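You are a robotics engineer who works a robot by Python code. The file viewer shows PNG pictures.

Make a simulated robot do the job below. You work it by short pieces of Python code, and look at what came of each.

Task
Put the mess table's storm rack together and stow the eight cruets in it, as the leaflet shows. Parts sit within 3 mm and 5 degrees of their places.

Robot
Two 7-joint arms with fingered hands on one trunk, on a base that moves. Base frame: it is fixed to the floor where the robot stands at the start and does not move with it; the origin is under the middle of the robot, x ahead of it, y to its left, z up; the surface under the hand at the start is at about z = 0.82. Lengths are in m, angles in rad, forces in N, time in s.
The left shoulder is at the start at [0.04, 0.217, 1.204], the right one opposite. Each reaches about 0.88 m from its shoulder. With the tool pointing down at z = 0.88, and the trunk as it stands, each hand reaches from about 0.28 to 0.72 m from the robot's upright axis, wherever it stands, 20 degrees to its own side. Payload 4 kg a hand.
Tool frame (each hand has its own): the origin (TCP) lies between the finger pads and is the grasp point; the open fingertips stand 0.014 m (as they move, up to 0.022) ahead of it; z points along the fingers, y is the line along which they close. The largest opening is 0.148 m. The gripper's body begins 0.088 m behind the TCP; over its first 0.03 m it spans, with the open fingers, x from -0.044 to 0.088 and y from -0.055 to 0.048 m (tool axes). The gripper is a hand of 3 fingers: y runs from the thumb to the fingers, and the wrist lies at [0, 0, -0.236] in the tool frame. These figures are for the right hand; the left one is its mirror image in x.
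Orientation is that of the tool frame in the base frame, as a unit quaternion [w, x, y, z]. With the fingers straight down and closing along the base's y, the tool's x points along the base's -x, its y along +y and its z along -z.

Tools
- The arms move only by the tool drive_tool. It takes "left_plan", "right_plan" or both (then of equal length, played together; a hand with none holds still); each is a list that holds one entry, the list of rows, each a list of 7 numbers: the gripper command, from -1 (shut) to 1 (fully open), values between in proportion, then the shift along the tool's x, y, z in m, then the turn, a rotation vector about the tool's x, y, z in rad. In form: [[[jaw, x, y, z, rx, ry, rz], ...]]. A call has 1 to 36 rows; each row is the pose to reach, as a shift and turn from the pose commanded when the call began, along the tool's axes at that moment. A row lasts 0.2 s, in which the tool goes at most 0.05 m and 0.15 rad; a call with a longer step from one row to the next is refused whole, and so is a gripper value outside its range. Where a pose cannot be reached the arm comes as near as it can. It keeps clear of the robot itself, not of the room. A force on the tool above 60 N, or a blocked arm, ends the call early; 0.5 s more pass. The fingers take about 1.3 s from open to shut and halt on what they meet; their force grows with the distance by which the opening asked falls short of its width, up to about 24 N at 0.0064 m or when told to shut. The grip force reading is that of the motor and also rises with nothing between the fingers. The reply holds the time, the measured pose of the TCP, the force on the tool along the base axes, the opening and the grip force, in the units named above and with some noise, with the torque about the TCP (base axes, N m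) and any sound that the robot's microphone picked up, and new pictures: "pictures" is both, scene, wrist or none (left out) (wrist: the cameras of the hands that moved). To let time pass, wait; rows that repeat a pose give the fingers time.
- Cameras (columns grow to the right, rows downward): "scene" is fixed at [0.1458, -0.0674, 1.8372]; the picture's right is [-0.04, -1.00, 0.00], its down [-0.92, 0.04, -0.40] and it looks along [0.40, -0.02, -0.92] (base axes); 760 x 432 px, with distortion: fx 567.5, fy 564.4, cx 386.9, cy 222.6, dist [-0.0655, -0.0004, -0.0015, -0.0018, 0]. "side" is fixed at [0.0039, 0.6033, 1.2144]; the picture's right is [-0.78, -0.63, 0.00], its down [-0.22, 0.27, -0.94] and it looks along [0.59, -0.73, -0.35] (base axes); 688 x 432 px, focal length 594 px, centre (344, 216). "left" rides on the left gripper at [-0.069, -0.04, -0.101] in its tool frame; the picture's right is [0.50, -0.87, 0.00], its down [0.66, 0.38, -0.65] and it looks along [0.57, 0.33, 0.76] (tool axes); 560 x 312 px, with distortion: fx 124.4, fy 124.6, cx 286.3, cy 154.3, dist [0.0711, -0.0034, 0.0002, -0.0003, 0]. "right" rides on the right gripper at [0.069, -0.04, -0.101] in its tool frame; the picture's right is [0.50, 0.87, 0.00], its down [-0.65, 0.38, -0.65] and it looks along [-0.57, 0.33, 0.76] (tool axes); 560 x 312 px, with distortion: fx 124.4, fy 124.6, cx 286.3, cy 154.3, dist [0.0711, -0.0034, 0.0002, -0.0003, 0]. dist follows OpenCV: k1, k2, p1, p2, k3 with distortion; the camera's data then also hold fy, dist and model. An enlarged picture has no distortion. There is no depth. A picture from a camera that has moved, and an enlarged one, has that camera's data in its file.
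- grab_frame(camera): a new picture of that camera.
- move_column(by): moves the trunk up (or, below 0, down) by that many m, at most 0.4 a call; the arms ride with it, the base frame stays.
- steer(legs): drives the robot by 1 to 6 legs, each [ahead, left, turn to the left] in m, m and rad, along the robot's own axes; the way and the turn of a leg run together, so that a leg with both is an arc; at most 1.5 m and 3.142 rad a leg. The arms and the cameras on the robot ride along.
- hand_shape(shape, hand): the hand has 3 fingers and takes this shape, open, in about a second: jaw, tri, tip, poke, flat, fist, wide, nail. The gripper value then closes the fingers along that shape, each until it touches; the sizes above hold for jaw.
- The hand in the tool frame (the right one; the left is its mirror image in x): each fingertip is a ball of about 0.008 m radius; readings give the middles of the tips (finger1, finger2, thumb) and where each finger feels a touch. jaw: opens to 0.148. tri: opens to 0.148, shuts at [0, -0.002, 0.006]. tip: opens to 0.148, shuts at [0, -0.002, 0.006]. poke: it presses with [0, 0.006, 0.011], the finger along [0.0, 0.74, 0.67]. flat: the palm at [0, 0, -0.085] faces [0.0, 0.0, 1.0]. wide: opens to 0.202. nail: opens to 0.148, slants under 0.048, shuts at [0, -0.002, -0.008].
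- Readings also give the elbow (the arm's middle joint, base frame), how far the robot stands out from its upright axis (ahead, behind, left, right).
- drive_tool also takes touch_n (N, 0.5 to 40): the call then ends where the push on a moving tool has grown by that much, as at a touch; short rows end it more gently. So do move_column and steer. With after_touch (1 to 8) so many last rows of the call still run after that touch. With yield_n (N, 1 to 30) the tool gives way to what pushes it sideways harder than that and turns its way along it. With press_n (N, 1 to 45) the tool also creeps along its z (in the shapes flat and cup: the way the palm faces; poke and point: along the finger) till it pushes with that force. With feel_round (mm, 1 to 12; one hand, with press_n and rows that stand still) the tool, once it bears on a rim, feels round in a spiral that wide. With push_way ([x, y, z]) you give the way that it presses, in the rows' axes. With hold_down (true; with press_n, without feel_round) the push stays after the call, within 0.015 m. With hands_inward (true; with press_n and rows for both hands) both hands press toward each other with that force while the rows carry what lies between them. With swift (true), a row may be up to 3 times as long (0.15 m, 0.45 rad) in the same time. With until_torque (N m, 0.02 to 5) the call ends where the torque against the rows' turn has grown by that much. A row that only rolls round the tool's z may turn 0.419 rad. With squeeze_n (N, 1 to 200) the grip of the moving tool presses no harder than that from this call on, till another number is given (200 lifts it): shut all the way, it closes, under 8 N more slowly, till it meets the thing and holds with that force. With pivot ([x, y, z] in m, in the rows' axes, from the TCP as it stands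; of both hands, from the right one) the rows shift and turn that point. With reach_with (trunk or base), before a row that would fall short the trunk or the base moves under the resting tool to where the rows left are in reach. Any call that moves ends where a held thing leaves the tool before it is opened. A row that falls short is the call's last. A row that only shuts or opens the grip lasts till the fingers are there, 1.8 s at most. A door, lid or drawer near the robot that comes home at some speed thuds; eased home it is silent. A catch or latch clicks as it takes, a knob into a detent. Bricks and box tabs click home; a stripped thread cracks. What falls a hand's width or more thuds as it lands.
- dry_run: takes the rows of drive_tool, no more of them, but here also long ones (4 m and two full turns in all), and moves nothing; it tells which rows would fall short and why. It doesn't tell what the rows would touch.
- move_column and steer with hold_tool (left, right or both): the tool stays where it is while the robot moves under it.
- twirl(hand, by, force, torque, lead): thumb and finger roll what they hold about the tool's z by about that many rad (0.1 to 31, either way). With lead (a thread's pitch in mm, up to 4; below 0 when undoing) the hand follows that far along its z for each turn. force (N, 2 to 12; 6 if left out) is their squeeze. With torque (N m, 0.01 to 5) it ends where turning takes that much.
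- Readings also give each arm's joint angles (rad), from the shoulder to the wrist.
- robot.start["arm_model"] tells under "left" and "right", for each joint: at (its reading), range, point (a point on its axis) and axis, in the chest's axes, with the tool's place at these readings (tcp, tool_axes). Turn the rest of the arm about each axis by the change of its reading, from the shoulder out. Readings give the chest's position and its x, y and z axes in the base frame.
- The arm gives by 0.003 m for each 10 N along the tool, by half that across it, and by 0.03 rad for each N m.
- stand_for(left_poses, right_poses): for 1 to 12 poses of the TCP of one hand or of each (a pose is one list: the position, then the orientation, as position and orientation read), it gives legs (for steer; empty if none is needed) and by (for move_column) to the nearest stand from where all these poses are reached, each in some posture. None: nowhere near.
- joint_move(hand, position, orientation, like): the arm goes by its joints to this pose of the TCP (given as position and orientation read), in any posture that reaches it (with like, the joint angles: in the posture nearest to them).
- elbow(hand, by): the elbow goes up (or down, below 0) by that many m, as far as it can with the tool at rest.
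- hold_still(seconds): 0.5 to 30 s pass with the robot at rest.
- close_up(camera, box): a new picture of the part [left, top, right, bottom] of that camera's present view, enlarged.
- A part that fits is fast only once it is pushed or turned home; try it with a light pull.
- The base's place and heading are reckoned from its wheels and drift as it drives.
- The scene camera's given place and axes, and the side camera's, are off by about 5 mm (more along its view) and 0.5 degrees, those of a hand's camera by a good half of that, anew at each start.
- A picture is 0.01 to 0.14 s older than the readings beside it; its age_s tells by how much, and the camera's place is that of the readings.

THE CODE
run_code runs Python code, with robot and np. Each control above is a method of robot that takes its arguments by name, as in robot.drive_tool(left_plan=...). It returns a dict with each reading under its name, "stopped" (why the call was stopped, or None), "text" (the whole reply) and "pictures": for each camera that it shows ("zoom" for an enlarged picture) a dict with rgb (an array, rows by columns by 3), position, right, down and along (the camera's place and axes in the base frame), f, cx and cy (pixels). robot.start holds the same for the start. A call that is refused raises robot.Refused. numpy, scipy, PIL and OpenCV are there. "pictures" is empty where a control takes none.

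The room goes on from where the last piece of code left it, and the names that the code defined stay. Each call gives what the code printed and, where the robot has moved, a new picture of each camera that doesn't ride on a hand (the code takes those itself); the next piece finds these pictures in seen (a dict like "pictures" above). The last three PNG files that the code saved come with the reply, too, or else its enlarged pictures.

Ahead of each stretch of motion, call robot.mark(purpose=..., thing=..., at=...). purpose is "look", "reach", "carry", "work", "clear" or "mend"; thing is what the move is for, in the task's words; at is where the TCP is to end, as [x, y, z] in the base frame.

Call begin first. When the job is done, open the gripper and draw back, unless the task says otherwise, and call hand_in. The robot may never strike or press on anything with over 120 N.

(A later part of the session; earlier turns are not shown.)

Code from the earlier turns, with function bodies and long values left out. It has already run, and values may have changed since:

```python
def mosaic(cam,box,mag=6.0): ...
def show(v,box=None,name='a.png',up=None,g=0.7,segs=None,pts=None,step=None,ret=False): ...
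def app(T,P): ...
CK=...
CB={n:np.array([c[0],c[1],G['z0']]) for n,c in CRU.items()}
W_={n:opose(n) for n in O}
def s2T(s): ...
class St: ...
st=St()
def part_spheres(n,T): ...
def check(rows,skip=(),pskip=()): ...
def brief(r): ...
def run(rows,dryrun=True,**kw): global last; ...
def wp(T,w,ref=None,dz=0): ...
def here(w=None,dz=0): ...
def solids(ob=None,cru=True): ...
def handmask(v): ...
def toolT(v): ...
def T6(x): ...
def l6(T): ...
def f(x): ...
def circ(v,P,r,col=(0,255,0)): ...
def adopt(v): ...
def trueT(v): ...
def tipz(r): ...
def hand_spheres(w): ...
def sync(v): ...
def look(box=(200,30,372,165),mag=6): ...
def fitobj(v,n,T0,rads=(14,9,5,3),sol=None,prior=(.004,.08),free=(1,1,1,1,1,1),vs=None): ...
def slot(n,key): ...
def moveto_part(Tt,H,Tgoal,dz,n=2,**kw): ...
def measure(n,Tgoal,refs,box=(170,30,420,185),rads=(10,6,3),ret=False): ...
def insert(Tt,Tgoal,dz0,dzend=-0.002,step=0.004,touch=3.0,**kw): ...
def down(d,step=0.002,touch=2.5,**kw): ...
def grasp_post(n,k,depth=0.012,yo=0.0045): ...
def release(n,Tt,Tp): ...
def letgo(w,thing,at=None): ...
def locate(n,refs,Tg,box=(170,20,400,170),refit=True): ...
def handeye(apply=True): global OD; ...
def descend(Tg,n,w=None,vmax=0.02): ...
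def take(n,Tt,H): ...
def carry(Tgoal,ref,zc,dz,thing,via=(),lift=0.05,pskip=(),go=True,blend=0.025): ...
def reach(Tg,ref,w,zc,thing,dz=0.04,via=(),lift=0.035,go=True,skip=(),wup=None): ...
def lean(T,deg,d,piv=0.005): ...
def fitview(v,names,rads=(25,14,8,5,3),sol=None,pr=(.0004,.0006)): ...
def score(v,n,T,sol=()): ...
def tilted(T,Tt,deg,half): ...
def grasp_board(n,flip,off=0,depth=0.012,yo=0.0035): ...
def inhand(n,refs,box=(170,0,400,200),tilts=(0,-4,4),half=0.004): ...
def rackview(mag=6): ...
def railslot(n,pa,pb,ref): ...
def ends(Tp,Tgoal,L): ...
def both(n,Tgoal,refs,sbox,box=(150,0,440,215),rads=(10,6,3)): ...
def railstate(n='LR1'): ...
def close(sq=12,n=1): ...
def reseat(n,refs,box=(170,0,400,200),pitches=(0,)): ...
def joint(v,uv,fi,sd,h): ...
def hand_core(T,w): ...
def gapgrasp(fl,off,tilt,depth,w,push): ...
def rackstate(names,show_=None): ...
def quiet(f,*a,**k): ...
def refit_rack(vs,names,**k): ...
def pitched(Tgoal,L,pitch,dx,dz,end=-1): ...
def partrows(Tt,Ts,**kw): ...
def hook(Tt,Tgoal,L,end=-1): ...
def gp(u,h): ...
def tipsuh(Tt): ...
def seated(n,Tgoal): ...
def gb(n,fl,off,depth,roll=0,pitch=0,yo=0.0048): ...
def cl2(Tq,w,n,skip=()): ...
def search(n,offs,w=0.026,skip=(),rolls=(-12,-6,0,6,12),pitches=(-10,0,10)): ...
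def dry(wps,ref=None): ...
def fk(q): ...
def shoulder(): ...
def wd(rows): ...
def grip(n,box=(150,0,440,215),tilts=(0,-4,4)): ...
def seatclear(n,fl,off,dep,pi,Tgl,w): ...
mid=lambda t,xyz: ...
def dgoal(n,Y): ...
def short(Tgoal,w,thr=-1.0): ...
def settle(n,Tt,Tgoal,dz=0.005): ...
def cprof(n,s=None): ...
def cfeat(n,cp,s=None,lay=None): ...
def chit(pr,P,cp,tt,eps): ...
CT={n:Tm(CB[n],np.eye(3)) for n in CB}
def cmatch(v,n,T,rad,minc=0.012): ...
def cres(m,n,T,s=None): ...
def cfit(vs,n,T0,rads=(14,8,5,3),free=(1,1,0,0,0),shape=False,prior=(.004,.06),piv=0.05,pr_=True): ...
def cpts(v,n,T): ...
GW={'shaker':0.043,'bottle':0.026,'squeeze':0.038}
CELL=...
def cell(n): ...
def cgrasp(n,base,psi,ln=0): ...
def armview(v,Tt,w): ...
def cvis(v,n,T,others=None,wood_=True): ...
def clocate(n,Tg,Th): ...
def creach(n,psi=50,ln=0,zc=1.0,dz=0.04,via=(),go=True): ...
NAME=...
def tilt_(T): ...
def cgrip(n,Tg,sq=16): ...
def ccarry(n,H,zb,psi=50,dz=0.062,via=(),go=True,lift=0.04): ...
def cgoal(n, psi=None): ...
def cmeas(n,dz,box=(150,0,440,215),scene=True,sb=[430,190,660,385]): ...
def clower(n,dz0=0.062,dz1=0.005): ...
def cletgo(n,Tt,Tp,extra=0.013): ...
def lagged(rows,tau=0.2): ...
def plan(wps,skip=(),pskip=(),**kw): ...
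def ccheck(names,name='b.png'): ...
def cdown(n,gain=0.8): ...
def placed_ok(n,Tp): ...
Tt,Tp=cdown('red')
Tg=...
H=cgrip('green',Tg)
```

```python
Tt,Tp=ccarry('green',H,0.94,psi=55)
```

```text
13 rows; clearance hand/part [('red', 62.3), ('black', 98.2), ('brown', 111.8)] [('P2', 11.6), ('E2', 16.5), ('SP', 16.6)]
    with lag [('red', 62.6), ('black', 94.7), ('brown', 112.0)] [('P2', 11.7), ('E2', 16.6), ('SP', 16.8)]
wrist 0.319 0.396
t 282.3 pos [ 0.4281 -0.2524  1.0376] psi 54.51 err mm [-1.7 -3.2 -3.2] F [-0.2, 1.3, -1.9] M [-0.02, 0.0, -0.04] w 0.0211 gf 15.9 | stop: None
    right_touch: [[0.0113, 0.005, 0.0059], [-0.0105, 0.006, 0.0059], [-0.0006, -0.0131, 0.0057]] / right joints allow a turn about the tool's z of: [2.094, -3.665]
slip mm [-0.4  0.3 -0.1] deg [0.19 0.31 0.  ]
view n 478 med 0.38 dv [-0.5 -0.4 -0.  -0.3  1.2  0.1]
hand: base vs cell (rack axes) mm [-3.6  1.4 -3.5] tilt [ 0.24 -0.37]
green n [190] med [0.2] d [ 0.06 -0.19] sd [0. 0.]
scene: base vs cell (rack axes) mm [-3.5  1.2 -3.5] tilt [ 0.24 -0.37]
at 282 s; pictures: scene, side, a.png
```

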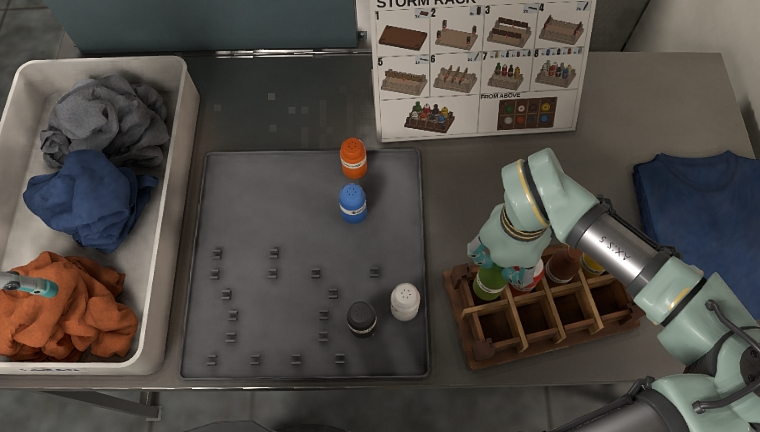

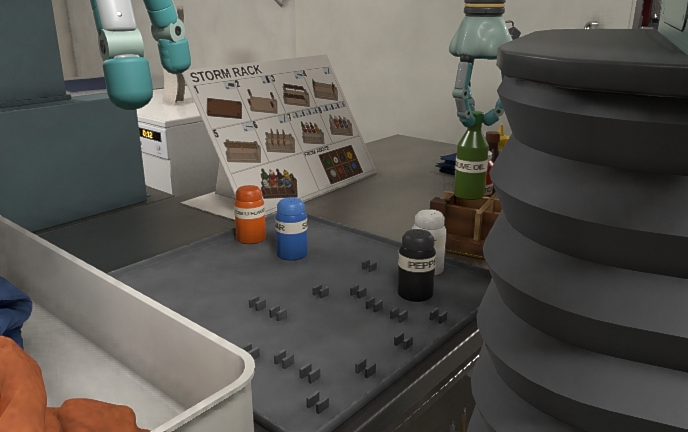

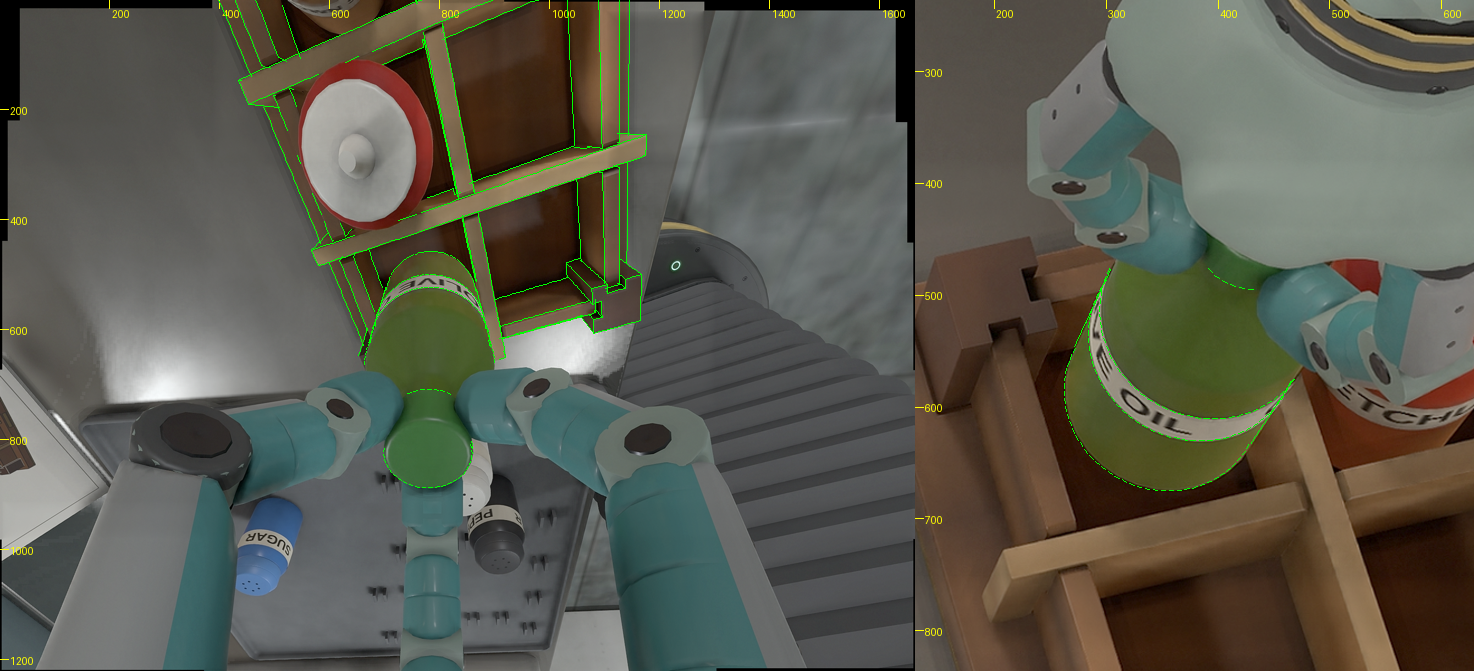

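```python
Tt,Tp=clower('green')
```

```text
5 rows; clearance hand/part [('red', 29.8), ('P2', 69.7), ('E2', 74.8)] [('E2', 5.0), ('SP', 5.1), ('LR1', 5.7)]
    with lag [('red', 29.9), ('P2', 69.9), ('E2', 75.0)] [('SP', 4.5), ('E2', 4.8), ('D3', 5.8)]
t 283.7 pos [ 0.4316 -0.2523  0.9846] psi 54.67 err mm [ 2.1 -3.2  0.7] F [0.8, -0.4, -2.1] M [0.01, 0.0, 0.03] w 0.0211 gf 15.6 | stop: None
    right_touch: [[0.011, 0.0051, 0.0055], [-0.0116, 0.0066, 0.0067], [0.0002, -0.0128, 0.0057]] / right joints allow a turn about the tool's z of: [2.094, -3.84]
slip mm [-0.2  0.1 -0. ] deg [0.05 0.09 0.  ]
view n 394 med 0.39 dv [-0.2 -1.6 -1.1 -0.8  1.   0.8]
hand: base vs cell (rack axes) mm [-0.  -1.   0.8] tilt [0.11 0.04]
green n [152] med [0.15] d [-0.21 -0.15] sd [0. 0.]
scene: base vs cell (rack axes) mm [-0.2 -1.1  0.8] tilt [0.11 0.04]
at 284 s; pictures: scene, side, a.png
```

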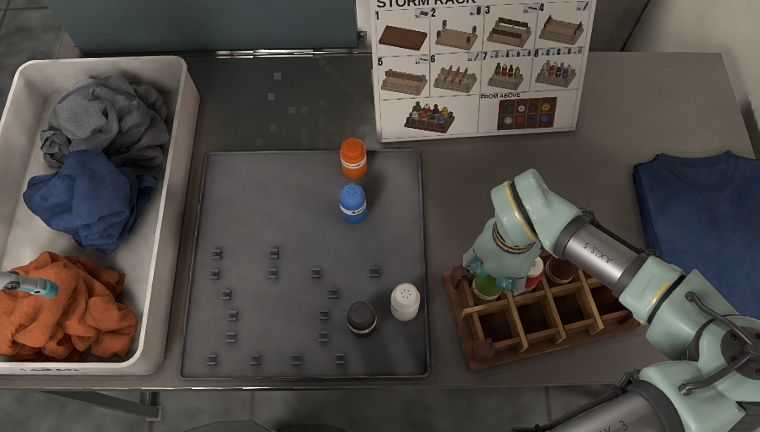

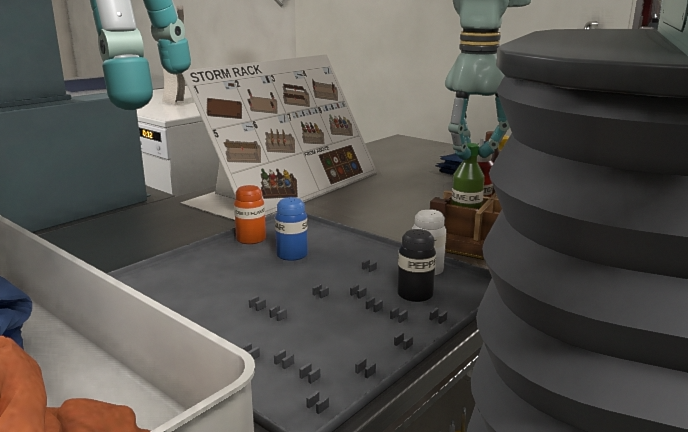

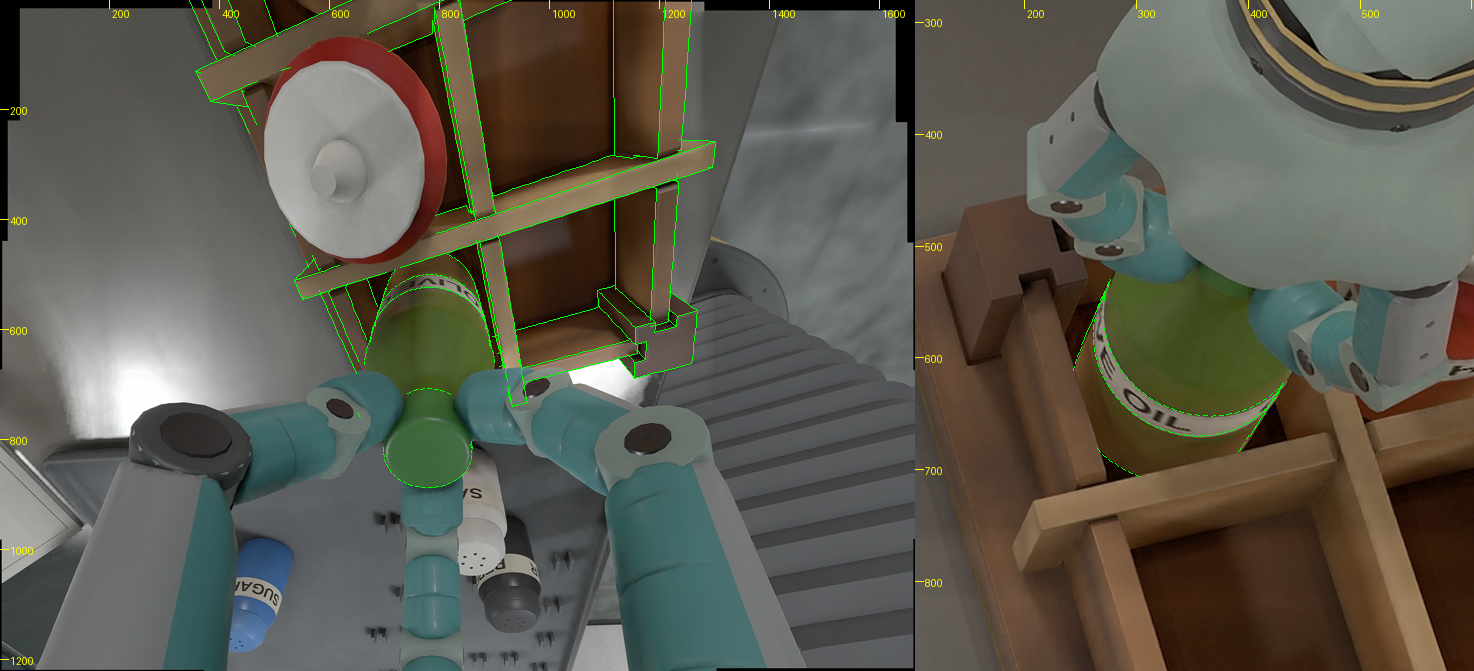

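```python
def creach(n,psi=50,ln=0,zc=1.0,dz=0.03,via=(),go=True,zm=None,lift=0.035):
    Tg=cgrasp(n,CB[n],psi,ln); w=GW[CK[n]]+0.018
    h=wp(Tg,w,ref=psi,dz=dz); m=h.copy(); m[2]=max(zc if zm is None else zm,h[2]+0.012); u=here(dz=lift); u2=here(); u2[2]=max(zc,u[2]+0.005)
    P=np.array([u2]+[np.r_[x,0,0,0,0] for x in via]+[m]); L=np.r_[0,np.cumsum(np.linalg.norm(np.diff(P[:,:2],axis=0),axis=1))]; P[:,3:7]=u2[3:7]+(h[3:7]-u2[3:7])*(L/L[-1])[:,None]
    rows=plan([u]+list(P)+[h],blend=0.022); print('wrist',wd(rows).min(),wd(rows).max(),wd(wp(Tg,w)))
    if not go: return Tg,rows
    robot.mark(purpose='reach',thing=NAME[n],at=Tg[:3,3].tolist()); run(rows)
    Th=Tg.copy(); Th[2,3]+=dz; clocate(n,Tg,Th); return Tg,rows
Tt,Tp=cdown('green')
if placed_ok('green',Tp):
    cletgo('green',Tt,Tp)
    Tg,rows=creach('blue',psi=44,dz=0.03,zc=1.035,zm=0.97)
    ccheck(['yellow','brown','red','green'],None)
```

```text
STOPPED
t 285.3 pos [ 0.4323 -0.2526  0.9803] psi 54.67 err mm [0. 0. 0.] F [-0.4, -0.1, 0.4] M [-0.01, 0.06, 0.03] w 0.0213 gf 16.2 | stop: stopped in row 4 (right hand): the force on the tool changed by as much as was asked; the commanded pose now lies on the row's line, as far along as the tool got
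    right_touch: [[0.011, 0.0052, 0.0065], [-0.011, 0.0059, 0.0062], [-0.0007, -0.0129, 0.0065]] / right joints allow a turn about the tool's z of: [2.094, -3.84] / stopped in row 4 (right hand): the force on the tool changed by as much as was asked; the commanded pose now lies on the row's line, as far along as the tool got
slip mm [-0.7 -0.2  0.3] deg [-0.04  0.32  0.  ]
view n 380 med 0.38 dv [-1.  -0.8 -0.4 -0.2  1.2  0.8]
hand: base vs cell (rack axes) mm [-0.2 -0.1  0.3] tilt [0.46 0.13]
green n [145] med [0.12] d [-0.2   0.08] sd [0. 0.]
scene: base vs cell (rack axes) mm [-0.4  0.   0.3] tilt [0.46 0.13]
t 286.5 pos [ 0.4323 -0.2523  0.9805] psi 54.67 err mm [ 2.  -3.5  1.6] F [0.0, 0.2, 0.1] M [0.01, 0.02, 0.01] w 0.0394 gf 0.1 | stop: None
    right_mean force: [-0.17, -0.02, 0.1] / right joints allow a turn about the tool's z of: [2.094, -3.84]
[[0.0235, 0.0147, 0.0061], [-0.0241, 0.0142, 0.0062], [0.0003, -0.0277, 0.0062]]
10 rows; clearance hand/part [('green', 6.2), ('blue', 20.1), ('red', 28.6)] []
    with lag [('green', 5.2), ('blue', 20.1), ('red', 25.0)] []
wrist 0.4 0.547 [0.555]
t 289.1 pos [ 0.6145 -0.0206  0.9416] psi 44.05 err mm [ 1.5 -1.2  2.5] F [0.1, 0.1, -0.2] M [0.02, 0.01, 0.03] w 0.0608 gf 0.0 | stop: None
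    right joints allow a turn about the tool's z of: [2.094, -4.189]
blue n [292] med [0.31] d [0.93 1.64 0.94] sd [0.  0.  0.1]
blue n [292] med [0.31] d [-0.44 -1.05 -2.45] sd [0.  0.  0.1]
tool vs hover mm [0.4 1.  2.5] score 259
a.png origin 0 0 up 0.7
yellow vs cell mm [1.  0.6 0. ] n 249 med 0.19
brown vs cell mm [-0.6 -0.7  0. ] n 125 med 0.36
Traceback (most recent call last):
  File "code168", line 14, in <module>
    ccheck(['yellow','brown','red','green'],None)
    ~~~~~~^^^^^^^^^^^^^^^^^^^^^^^^^^^^^^^^^^^^^^^
  File "code156", line 6, in ccheck
    print(n,'vs cell mm',np.round((app(np.linalg.inv(W_['B']),CB[n])-[*CELL[n],0])*1000,1),'n',len(m['i']),'med %.2f'%np.median(np.abs(cres(m,n,CT[n])))); sg+=cpts(vs,n,CT[n])
                                                                                                   ~^^^^^
TypeError: 'NoneType' object is not subscriptable
at 289 s; pictures: scene, side, a.png
```

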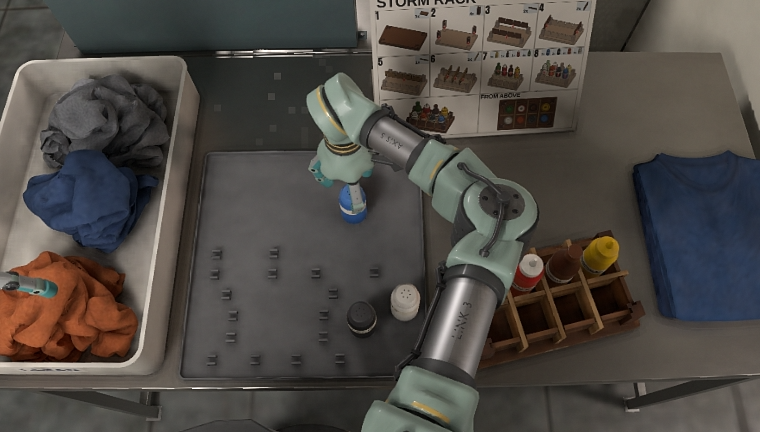

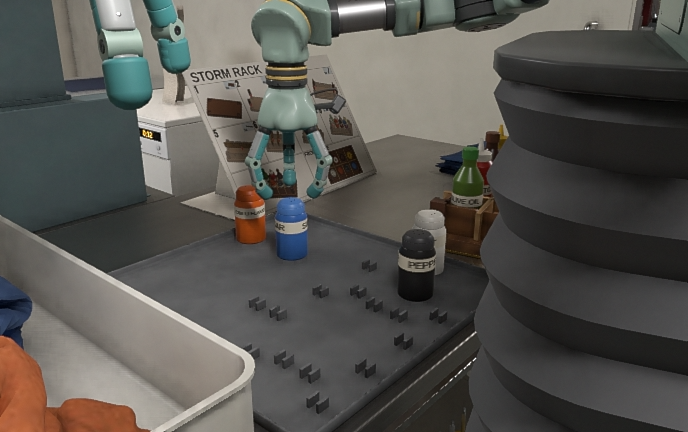

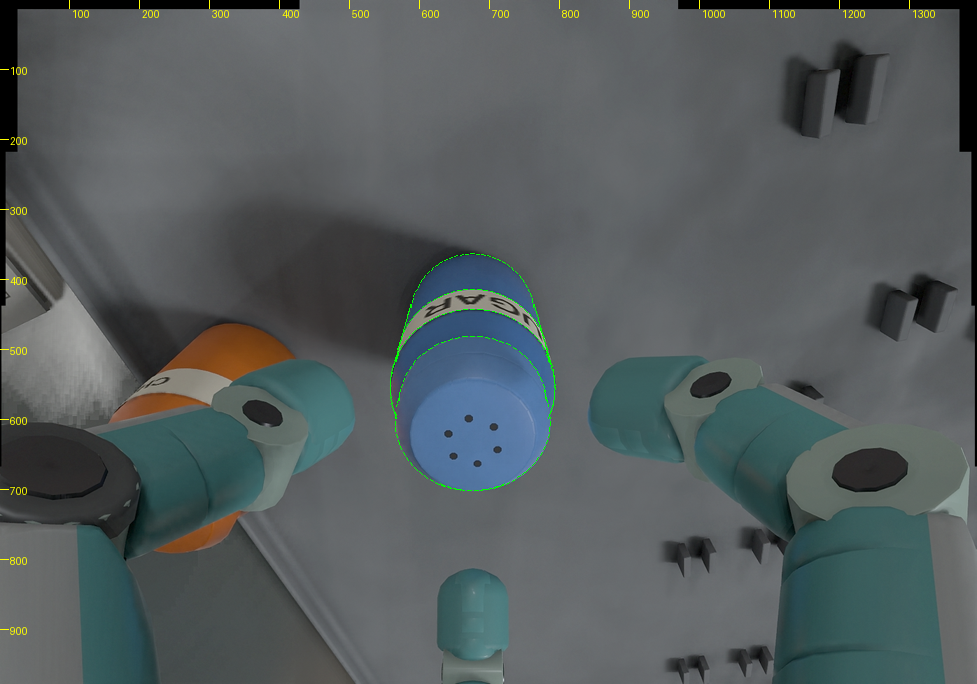

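```python
H=cgrip('blue',Tg)
rows=ccarry('blue',H,0.975,psi=44,via=[[0.52,-0.2,1.008]],go=False); print(rows[:,:4].round(3))
```

```text
4 rows; clearance hand/part [('orange', 42.3), ('white', 133.0), ('black', 142.8)] []
    with lag [('orange', 42.3), ('white', 133.0), ('black', 142.8)] []
t 290.2 pos [ 0.6164 -0.0235  0.9106] psi 43.94 err mm [ 3.4 -4.1  1.5] F [0.4, -0.1, -0.9] M [0.0, -0.01, -0.01] w 0.0608 gf 0.0 | stop: None
    right joints allow a turn about the tool's z of: [2.094, -4.189]
t 291.6 pos [ 0.6162 -0.0237  0.9104] psi 43.94 err mm [ 3.2 -4.3  1.3] F [0.1, 0.1, -0.4] M [-0.01, 0.0, 0.0] w 0.0384 gf 11.4 | stop: None
    right_mean force: [0.19, 0.27, -0.07] / right_touch: [[0.0199, 0.0116, 0.0055], [-0.0175, 0.0096, 0.0058], [0.0001, -0.0209, 0.0059]] / right joints allow a turn about the tool's z of: [2.094, -4.189]
[[0.0239, 0.0143, 0.0058], [-0.0226, 0.0124, 0.0064], [-0.0004, -0.0256, 0.0061]]
blue n [197] med [0.2] d [-0.97 -0.72 -0.45 11.27 -6.02] sd [0.  0.1 0.1 1.  0.9]
tilt [-0.26 -0.41] tips in cruet frame [(np.float64(0.0267), np.float64(0.0804)), (np.float64(0.0268), np.float64(0.0792)), (np.float64(0.0258), np.float64(0.0799))]
a.png origin 0 0 up 0.7
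19 rows; clearance hand/part [('brown', 35.9), ('yellow', 36.8), ('orange', 47.8)] [('P3', 11.8), ('LR2', 16.5), ('D1', 16.7)]
    with lag [('brown', 36.0), ('yellow', 37.0), ('orange', 46.4)] [('P3', 12.1), ('LR2', 16.8), ('D1', 16.9)]
wrist 0.455 0.547
[[ 0.613 -0.019  0.927 44.   ]
 [ 0.613 -0.019  0.967 44.   ]
 [ 0.613 -0.019  1.008 44.   ]
 [ 0.611 -0.023  1.049 44.   ]
 [ 0.595 -0.054  1.067 44.   ]
 [ 0.576 -0.091  1.074 44.   ]
 [ 0.558 -0.127  1.081 44.   ]
 [ 0.539 -0.163  1.087 43.999]
 [ 0.521 -0.2    1.093 43.999]
 [ 0.504 -0.237  1.094 43.999]
 [ 0.487 -0.275  1.094 43.999]
 [ 0.47  -0.312  1.094 43.999]
 [ 0.453 -0.35   1.094 43.999]
 [ 0.437 -0.388  1.094 43.998]
 [ 0.42  -0.425  1.094 43.998]
 [ 0.405 -0.458  1.08  43.998]
 [ 0.404 -0.462  1.039 43.998]
 [ 0.404 -0.462  1.004 43.998]
 [ 0.404 -0.462  0.993 43.998]]
at 292 s; pictures: scene, side, a.png
```

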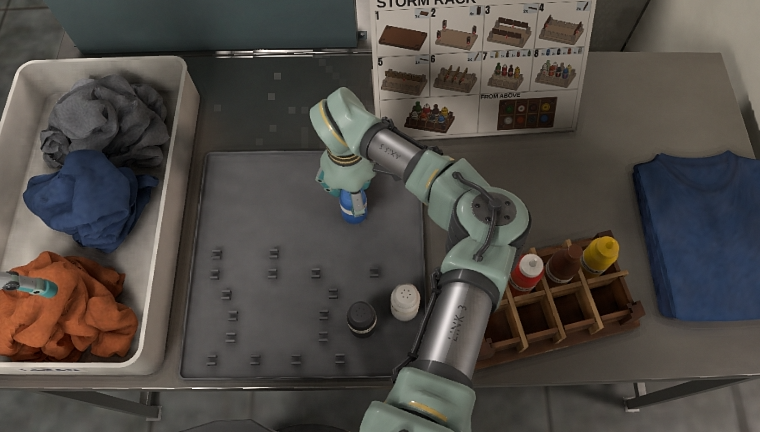

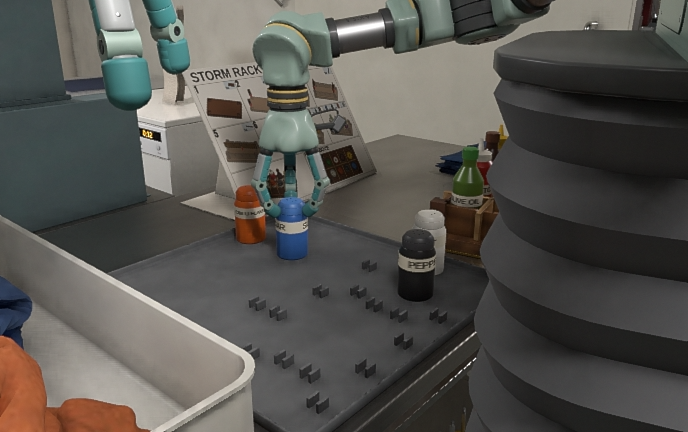

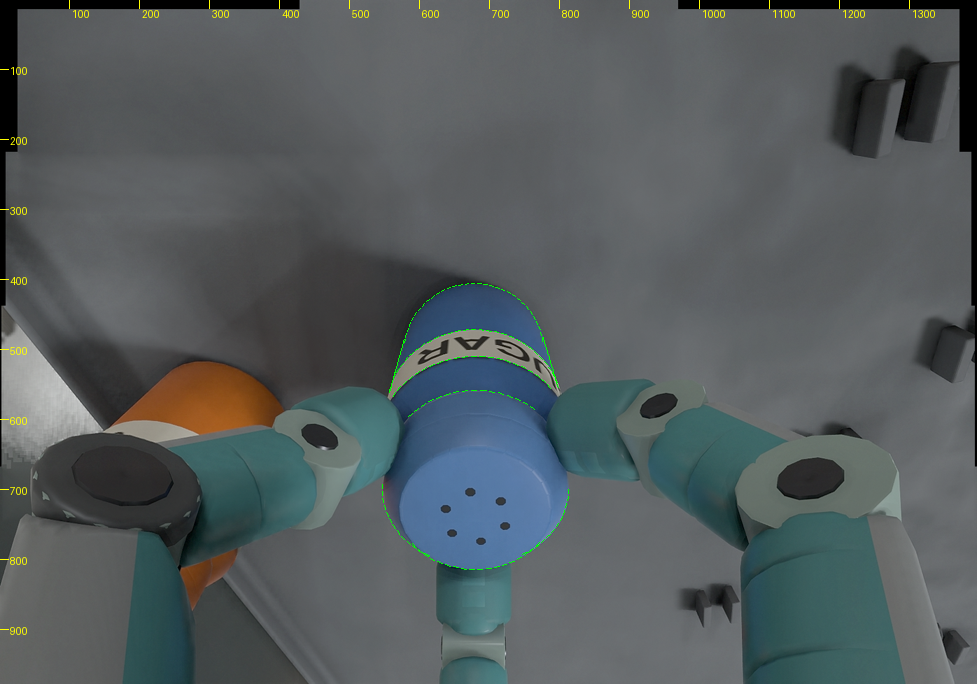

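```python
Tt,Tp=ccarry('blue',H,0.93,psi=44,via=[[0.53,-0.19,1.008]])
```

```text
18 rows; clearance hand/part [('brown', 35.9), ('yellow', 36.8), ('orange', 47.9)] [('P3', 11.8), ('LR2', 16.5), ('D1', 16.7)]
    with lag [('brown', 36.0), ('yellow', 37.1), ('orange', 46.4)] [('P3', 12.3), ('LR2', 17.0), ('D1', 17.1)]
wrist 0.459 0.547
t 295.6 pos [ 0.4061 -0.4653  0.9929] psi 44.16 err mm [ 2.5 -3.2  0. ] F [0.4, -0.2, -1.7] M [-0.04, 0.06, -0.02] w 0.0385 gf 15.7 | stop: None
    right_touch: [[0.0186, 0.0112, 0.0043], [-0.0182, 0.0097, 0.0068], [-0.0004, -0.0203, 0.0056]] / right joints allow a turn about the tool's z of: [2.793, -3.316]
slip mm [ 0.1 -0.5  0.3] deg [-0.19  0.25  0.  ]
view n 918 med 0.39 dv [ 0.2 -1.5 -1.4 -1.1 -0.5 -0.4]
hand: base vs cell (rack axes) mm [-1.2 -0.1 -0.7] tilt [0.47 0.28]
blue n [154] med [0.18] d [-0.15  0.04] sd [0. 0.]
scene: base vs cell (rack axes) mm [-1.4 -0.  -0.7] tilt [0.47 0.28]
at 296 s; pictures: scene, side, a.png
```

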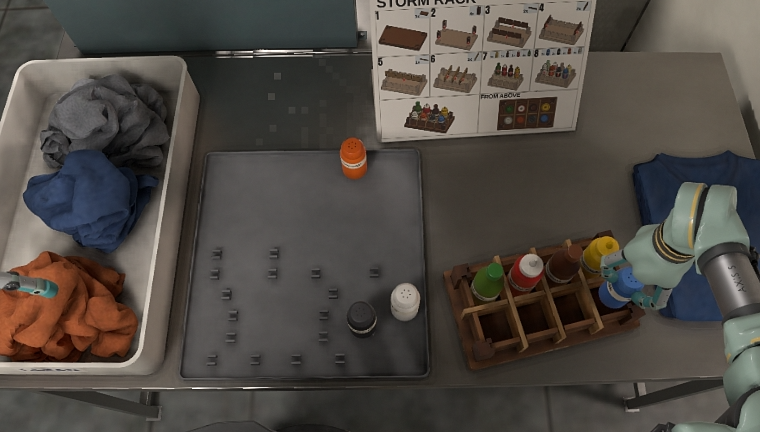

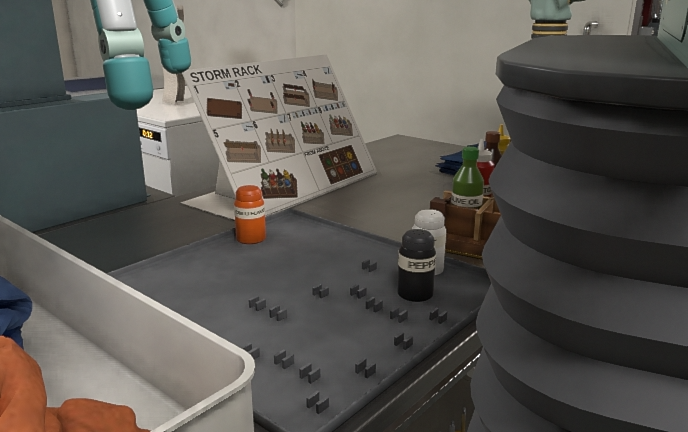

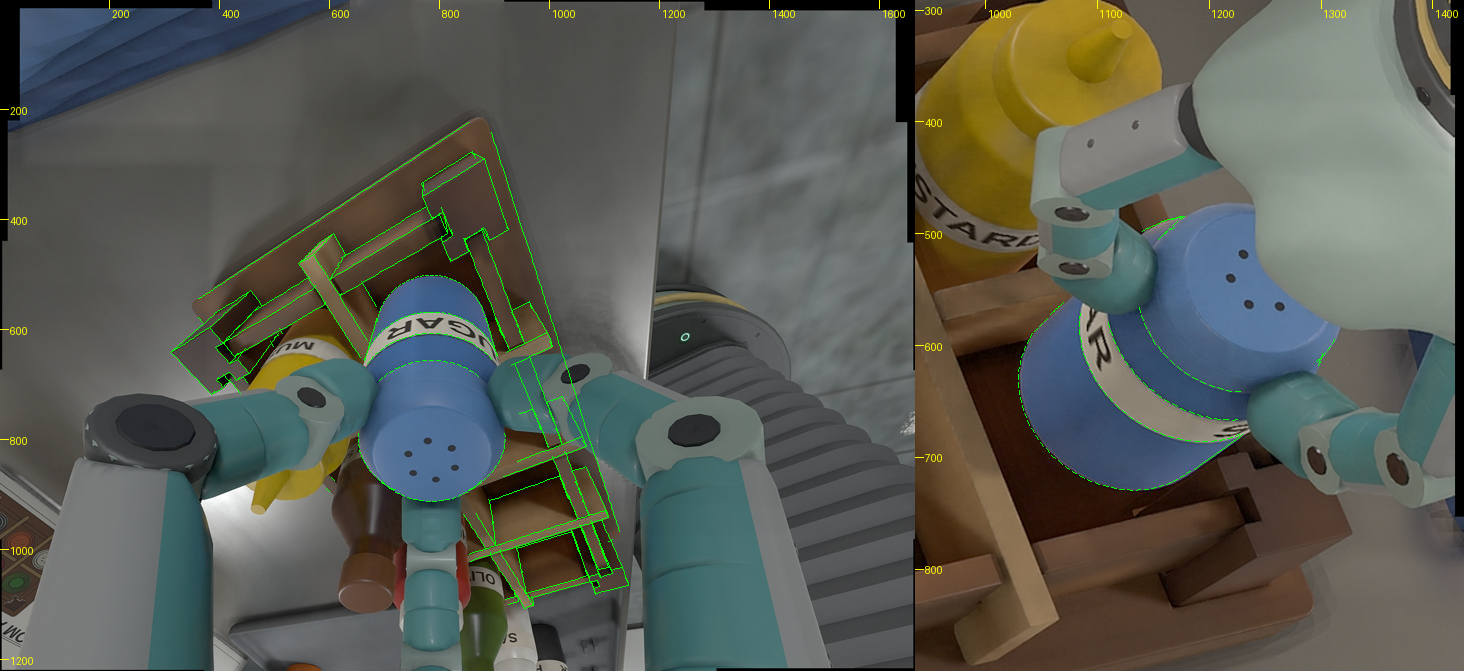

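```python
Tt,Tp=clower('blue')
```

```text
5 rows; clearance hand/part [('brown', 21.3), ('yellow', 21.6), ('D1', 26.3)] [('LR2', 5.1), ('D1', 5.4), ('E1', 5.6)]
    with lag [('brown', 21.3), ('yellow', 21.6), ('D1', 26.5)] [('LR2', 4.9), ('D1', 5.4), ('E1', 5.5)]
t 297.0 pos [ 0.4037 -0.4667  0.9368] psi 44.05 err mm [ 0.6 -4.8  1.3] F [-0.3, 0.4, -1.1] M [0.01, 0.03, 0.01] w 0.0385 gf 16.1 | stop: None
    right_touch: [[0.019, 0.011, 0.0049], [-0.0185, 0.0106, 0.0061], [0.0006, -0.0204, 0.0051]] / right joints allow a turn about the tool's z of: [2.618, -3.316]
slip mm [ 0. -0. -0.] deg [-0.04 -0.01  0.  ]
view n 843 med 0.43 dv [-0.5 -0.5 -1.2 -0.9  0.2  0.5]
hand: base vs cell (rack axes) mm [-0.9 -1.9  1.1] tilt [0.02 0.25]
blue n [112] med [0.15] d [ 0.21 -0.01] sd [0.  0.1]
scene: base vs cell (rack axes) mm [-0.7 -2.   1.1] tilt [0.02 0.25]
at 297 s; pictures: scene, side, a.png
```

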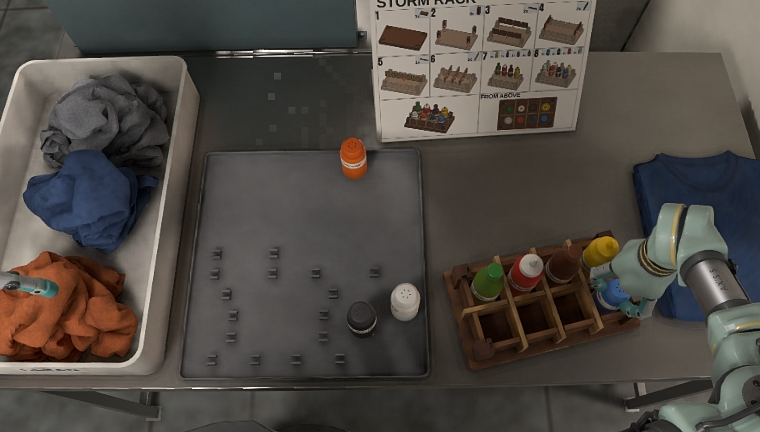

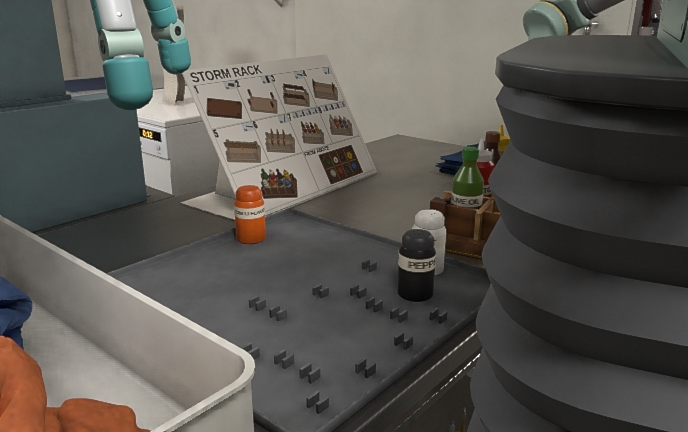

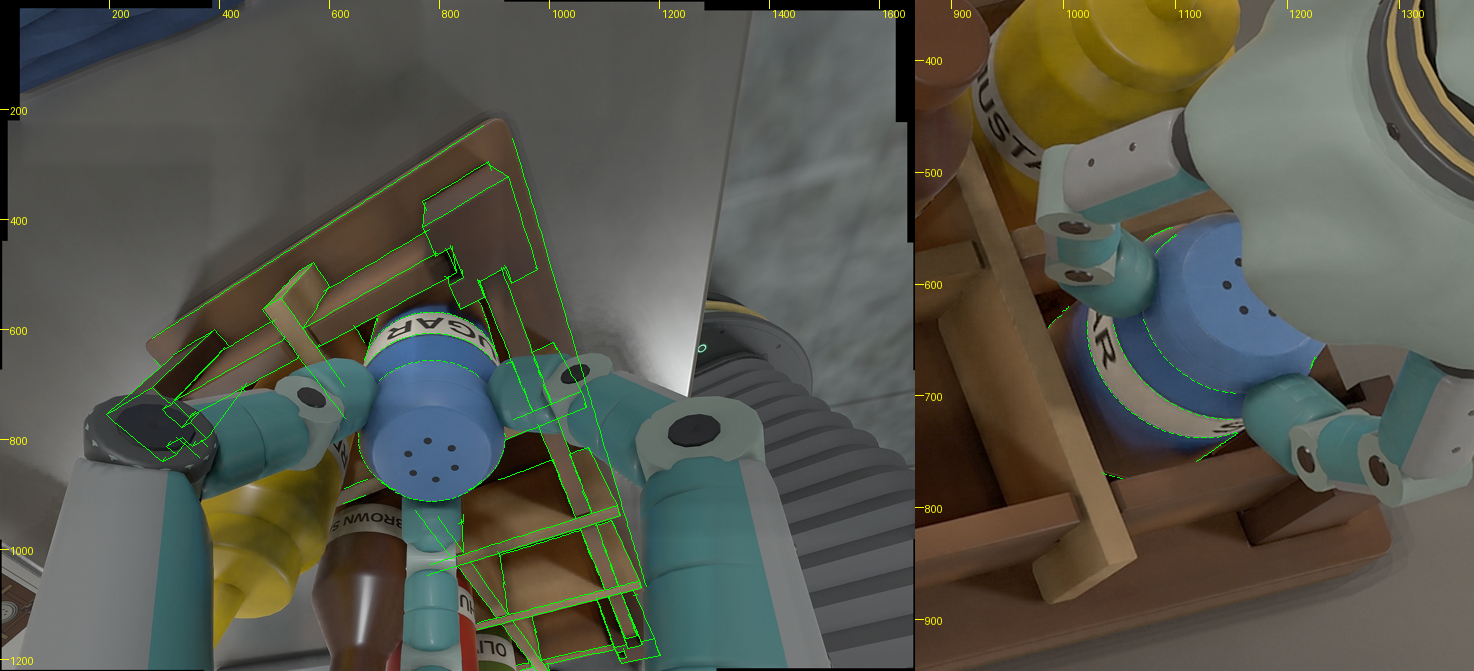

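```python
Tt,Tp=cdown('blue')
if placed_ok('blue',Tp):
    cletgo('blue',Tt,Tp)
    Tg,rows=creach('black',psi=52,dz=0.03,zc=1.03,zm=0.97,lift=0.06,via=[[0.37,-0.23,1.025]],go=False); print(rows[:,:4].round(3))
```

```text
STOPPED
t 298.5 pos [ 0.4058 -0.465   0.931 ] psi 44.05 err mm [0. 0. 0.] F [-0.3, 0.0, -0.3] M [0.02, -0.03, 0.0] w 0.0385 gf 15.9 | stop: stopped in row 4 (right hand): the force on the tool changed by as much as was asked; the commanded pose now lies on the row's line, as far along as the tool got
    right_touch: [[0.0196, 0.0108, 0.0052], [-0.0186, 0.0099, 0.006], [-0.0006, -0.0209, 0.0053]] / right joints allow a turn about the tool's z of: [2.618, -3.316] / stopped in row 4 (right hand): the force on the tool changed by as much as was asked; the commanded pose now lies on the row's line, as far along as the tool got
slip mm [-0.   0.4  0.1] deg [0.26 0.09 0.  ]
view n 786 med 0.44 dv [ 0.1 -1.5 -0.6 -0.8 -0.2  0.1]
hand: base vs cell (rack axes) mm [0.6 1.2 0.2] tilt [ 0.09 -0.03]
blue n [103] med [0.13] d [-0.04  0.08] sd [0.  0.1]
scene: base vs cell (rack axes) mm [0.6 1.3 0.2] tilt [ 0.09 -0.03]
t 299.7 pos [ 0.4059 -0.4654  0.9312] psi 44.05 err mm [ 2.4 -4.8  0.5] F [-0.4, 0.6, -0.1] M [-0.05, -0.04, 0.01] w 0.056 gf 0.1 | stop: None
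    right_mean force: [-0.28, 0.16, 0.25] / right joints allow a turn about the tool's z of: [2.618, -3.316]
[[0.0307, 0.0182, 0.0061], [-0.0314, 0.0182, 0.0057], [0.0008, -0.0358, 0.0058]]
14 rows; clearance hand/part [('blue', 6.8), ('brown', 18.0), ('black', 20.1)] []
    with lag [('blue', 6.2), ('brown', 16.5), ('black', 20.1)] []
wrist 0.311 0.527 [0.345]
[[ 0.404 -0.461  0.949 44.089]
 [ 0.403 -0.46   0.99  44.095]
 [ 0.401 -0.444  1.026 44.401]
 [ 0.395 -0.402  1.029 45.178]
 [ 0.389 -0.359  1.028 45.959]
 [ 0.383 -0.317  1.027 46.741]
 [ 0.377 -0.275  1.026 47.523]
 [ 0.372 -0.232  1.023 48.305]
 [ 0.374 -0.191  1.014 49.071]
 [ 0.377 -0.15   1.003 49.825]
 [ 0.381 -0.109  0.991 50.579]
 [ 0.384 -0.068  0.98  51.331]
 [ 0.387 -0.036  0.957 51.918]
 [ 0.388 -0.031  0.939 52.   ]]
at 300 s; pictures: scene, side, a.png
```

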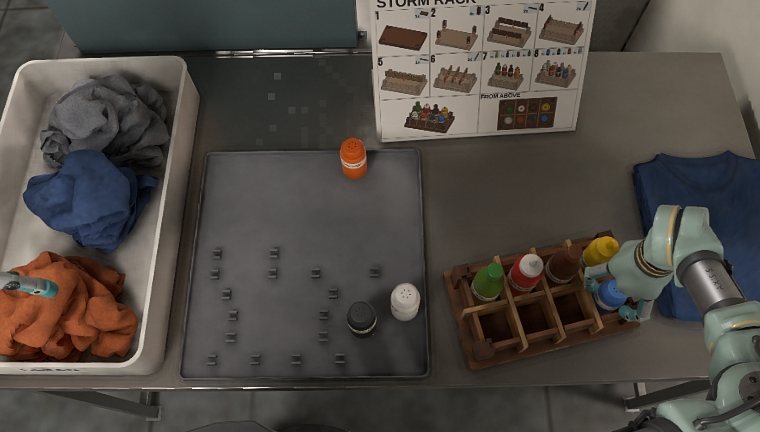

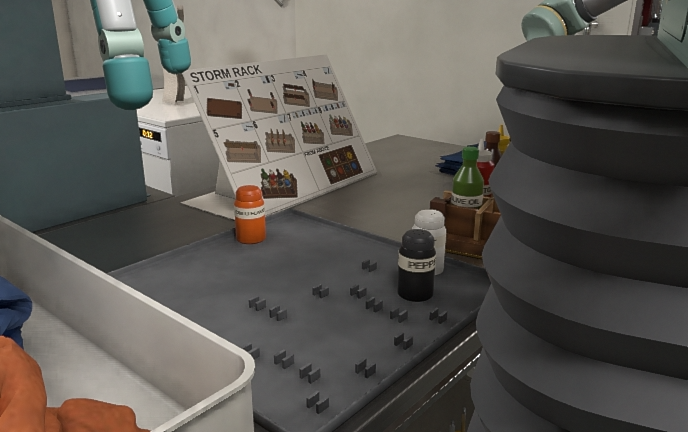

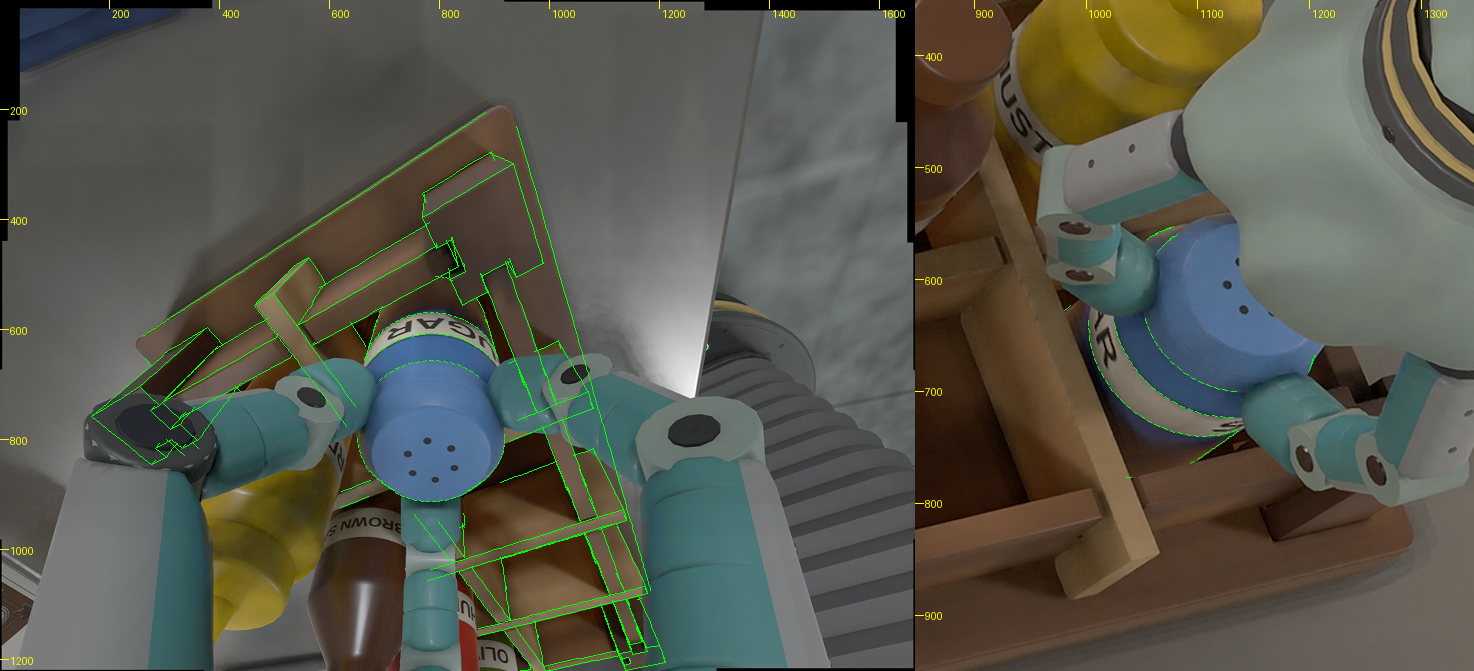

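```python
def ccheck(names,name='b.png'):
    vs=mosaic('scene',[430,190,660,385]); armview(vs,s2T(st.cmd),st.w); sg=[]
    for n in names:
        m=cmatch(vs,n,CT[n],5)
        if m is None or len(m['i'])<40: print(n,'hidden'); continue
        CT[n]=cfit([vs],n,CT[n],rads=(8,5,3),free=(1,1,0,0,0),pr_=False); CB[n]=CT[n][:3,3].copy(); m=cmatch(vs,n,CT[n],3)
        print(n,'vs cell mm',np.round((app(np.linalg.inv(W_['B']),CB[n])-[*CELL[n],0])*1000,1),'n',len(m['i']),'med %.2f'%np.median(np.abs(cres(m,n,CT[n])))); sg+=cpts(vs,n,CT[n])
    if name: show(vs,segs=sg,name=name,up=0.7)
    return vs
Tg,rows=creach('black',psi=52,dz=0.03,zc=1.03,zm=0.97,lift=0.06,via=[[0.37,-0.23,1.025]])
ccheck(['yellow','brown','red','green','blue'],None)
```

```text
14 rows; clearance hand/part [('blue', 6.8), ('brown', 18.0), ('black', 20.1)] []
    with lag [('blue', 6.2), ('brown', 16.5), ('black', 20.1)] []
wrist 0.311 0.527 [0.345]
t 303.2 pos [ 0.3904 -0.0357  0.9419] psi 51.70 err mm [ 2.8 -4.6  2.8] F [-0.5, 0.6, -1.1] M [0.02, -0.02, 0.01] w 0.0595 gf 0.0 | stop: None
    right joints allow a turn about the tool's z of: [1.745, -5.061]
black n [288] med [0.35] d [0.34 2.27 0.39] sd [0.  0.1 0.1]
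black n [288] med [0.35] d [ 0.16  1.64 -3.08] sd [0.  0.1 0.1]
tool vs hover mm [-0.2 -1.6  3.1] score 224
a.png origin 0 0 up 0.7
yellow hidden
brown hidden
red hidden
green hidden
blue hidden
at 303 s; pictures: scene, side, a.png
```

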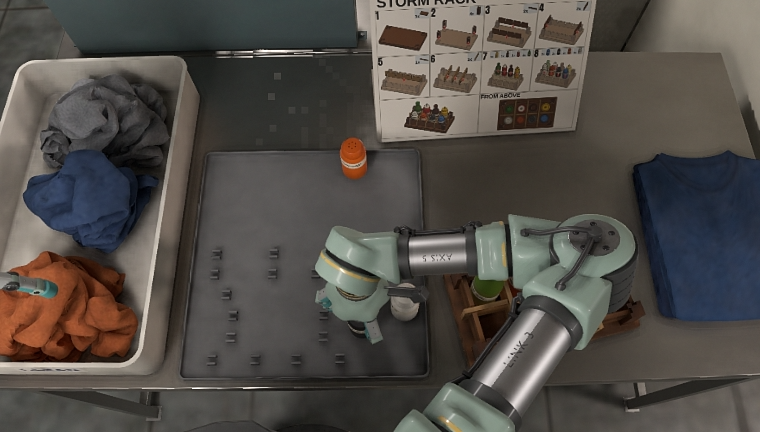

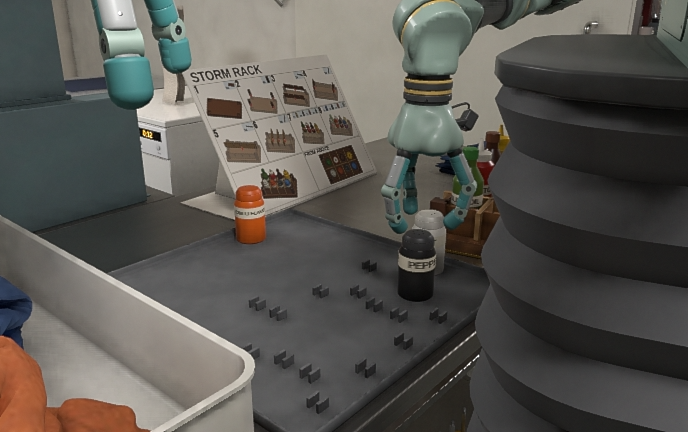

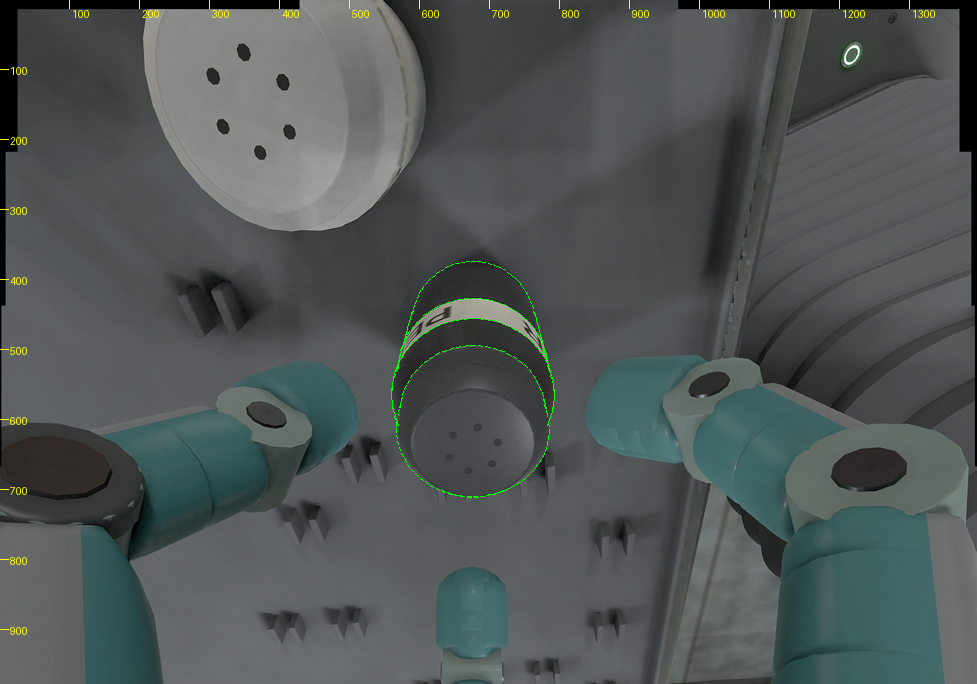

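```python
H=cgrip('black',Tg)
rows=ccarry('black',H,0.938,psi=52,via=[[0.352,-0.25,0.935]],go=False); print(rows[:,:4].round(3))
```

```text
4 rows; clearance hand/part [('white', 18.6), ('green', 113.8), ('P2', 130.1)] []
    with lag [('white', 18.7), ('green', 113.9), ('P2', 130.2)] []
t 304.5 pos [ 0.3904 -0.0319  0.9074] psi 52.21 err mm [ 2.8 -0.8 -1.7] F [0.0, -0.2, -0.3] M [-0.01, 0.03, 0.01] w 0.0595 gf 0.1 | stop: None
    right joints allow a turn about the tool's z of: [1.745, -5.061]
t 305.9 pos [ 0.3904 -0.0321  0.9071] psi 52.21 err mm [ 2.8 -1.  -2. ] F [0.1, 0.0, -0.5] M [-0.03, 0.02, 0.02] w 0.0392 gf 15.7 | stop: None
    right_mean force: [0.1, -0.2, 0.16] / right_touch: [[0.0198, 0.0122, 0.0046], [-0.0165, 0.0102, 0.0052], [0.0009, -0.0207, 0.0052]] / right joints allow a turn about the tool's z of: [1.745, -5.061]
[[0.0247, 0.0146, 0.0056], [-0.0225, 0.0119, 0.0054], [0.0004, -0.0263, 0.0047]]
black n [194] med [0.43] d [-1.37 -1.47  2.06 11.11 -3.72] sd [0.  0.1 0.1 1.5 1.4]
tilt [-0.33 -0.39] tips in cruet frame [(np.float64(0.0269), np.float64(0.078)), (np.float64(0.0271), np.float64(0.0777)), (np.float64(0.0265), np.float64(0.0788))]
a.png origin 0 0 up 0.7
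14 rows; clearance hand/part [('white', 26.0), ('brown', 27.5), ('green', 38.1)] [('LR2', 16.5), ('D1', 16.7), ('D2', 16.8)]
    with lag [('white', 24.1), ('brown', 26.7), ('green', 36.3)] [('LR2', 16.7), ('D2', 16.9), ('D1', 17.0)]
wrist 0.299 0.462
[[ 0.388 -0.031  0.925 52.   ]
 [ 0.388 -0.031  0.962 52.   ]
 [ 0.387 -0.033  1.001 52.   ]
 [ 0.382 -0.063  1.02  52.   ]
 [ 0.376 -0.101  1.02  52.   ]
 [ 0.37  -0.14   1.02  52.   ]
 [ 0.364 -0.179  1.019 52.   ]
 [ 0.358 -0.217  1.019 51.999]
 [ 0.356 -0.256  1.019 51.999]
 [ 0.364 -0.294  1.018 51.999]
 [ 0.374 -0.332  1.018 51.999]
 [ 0.384 -0.37   1.017 51.999]
 [ 0.39  -0.392  1.    51.999]
 [ 0.391 -0.395  0.99  51.999]]
at 306 s; pictures: scene, side, a.png
```

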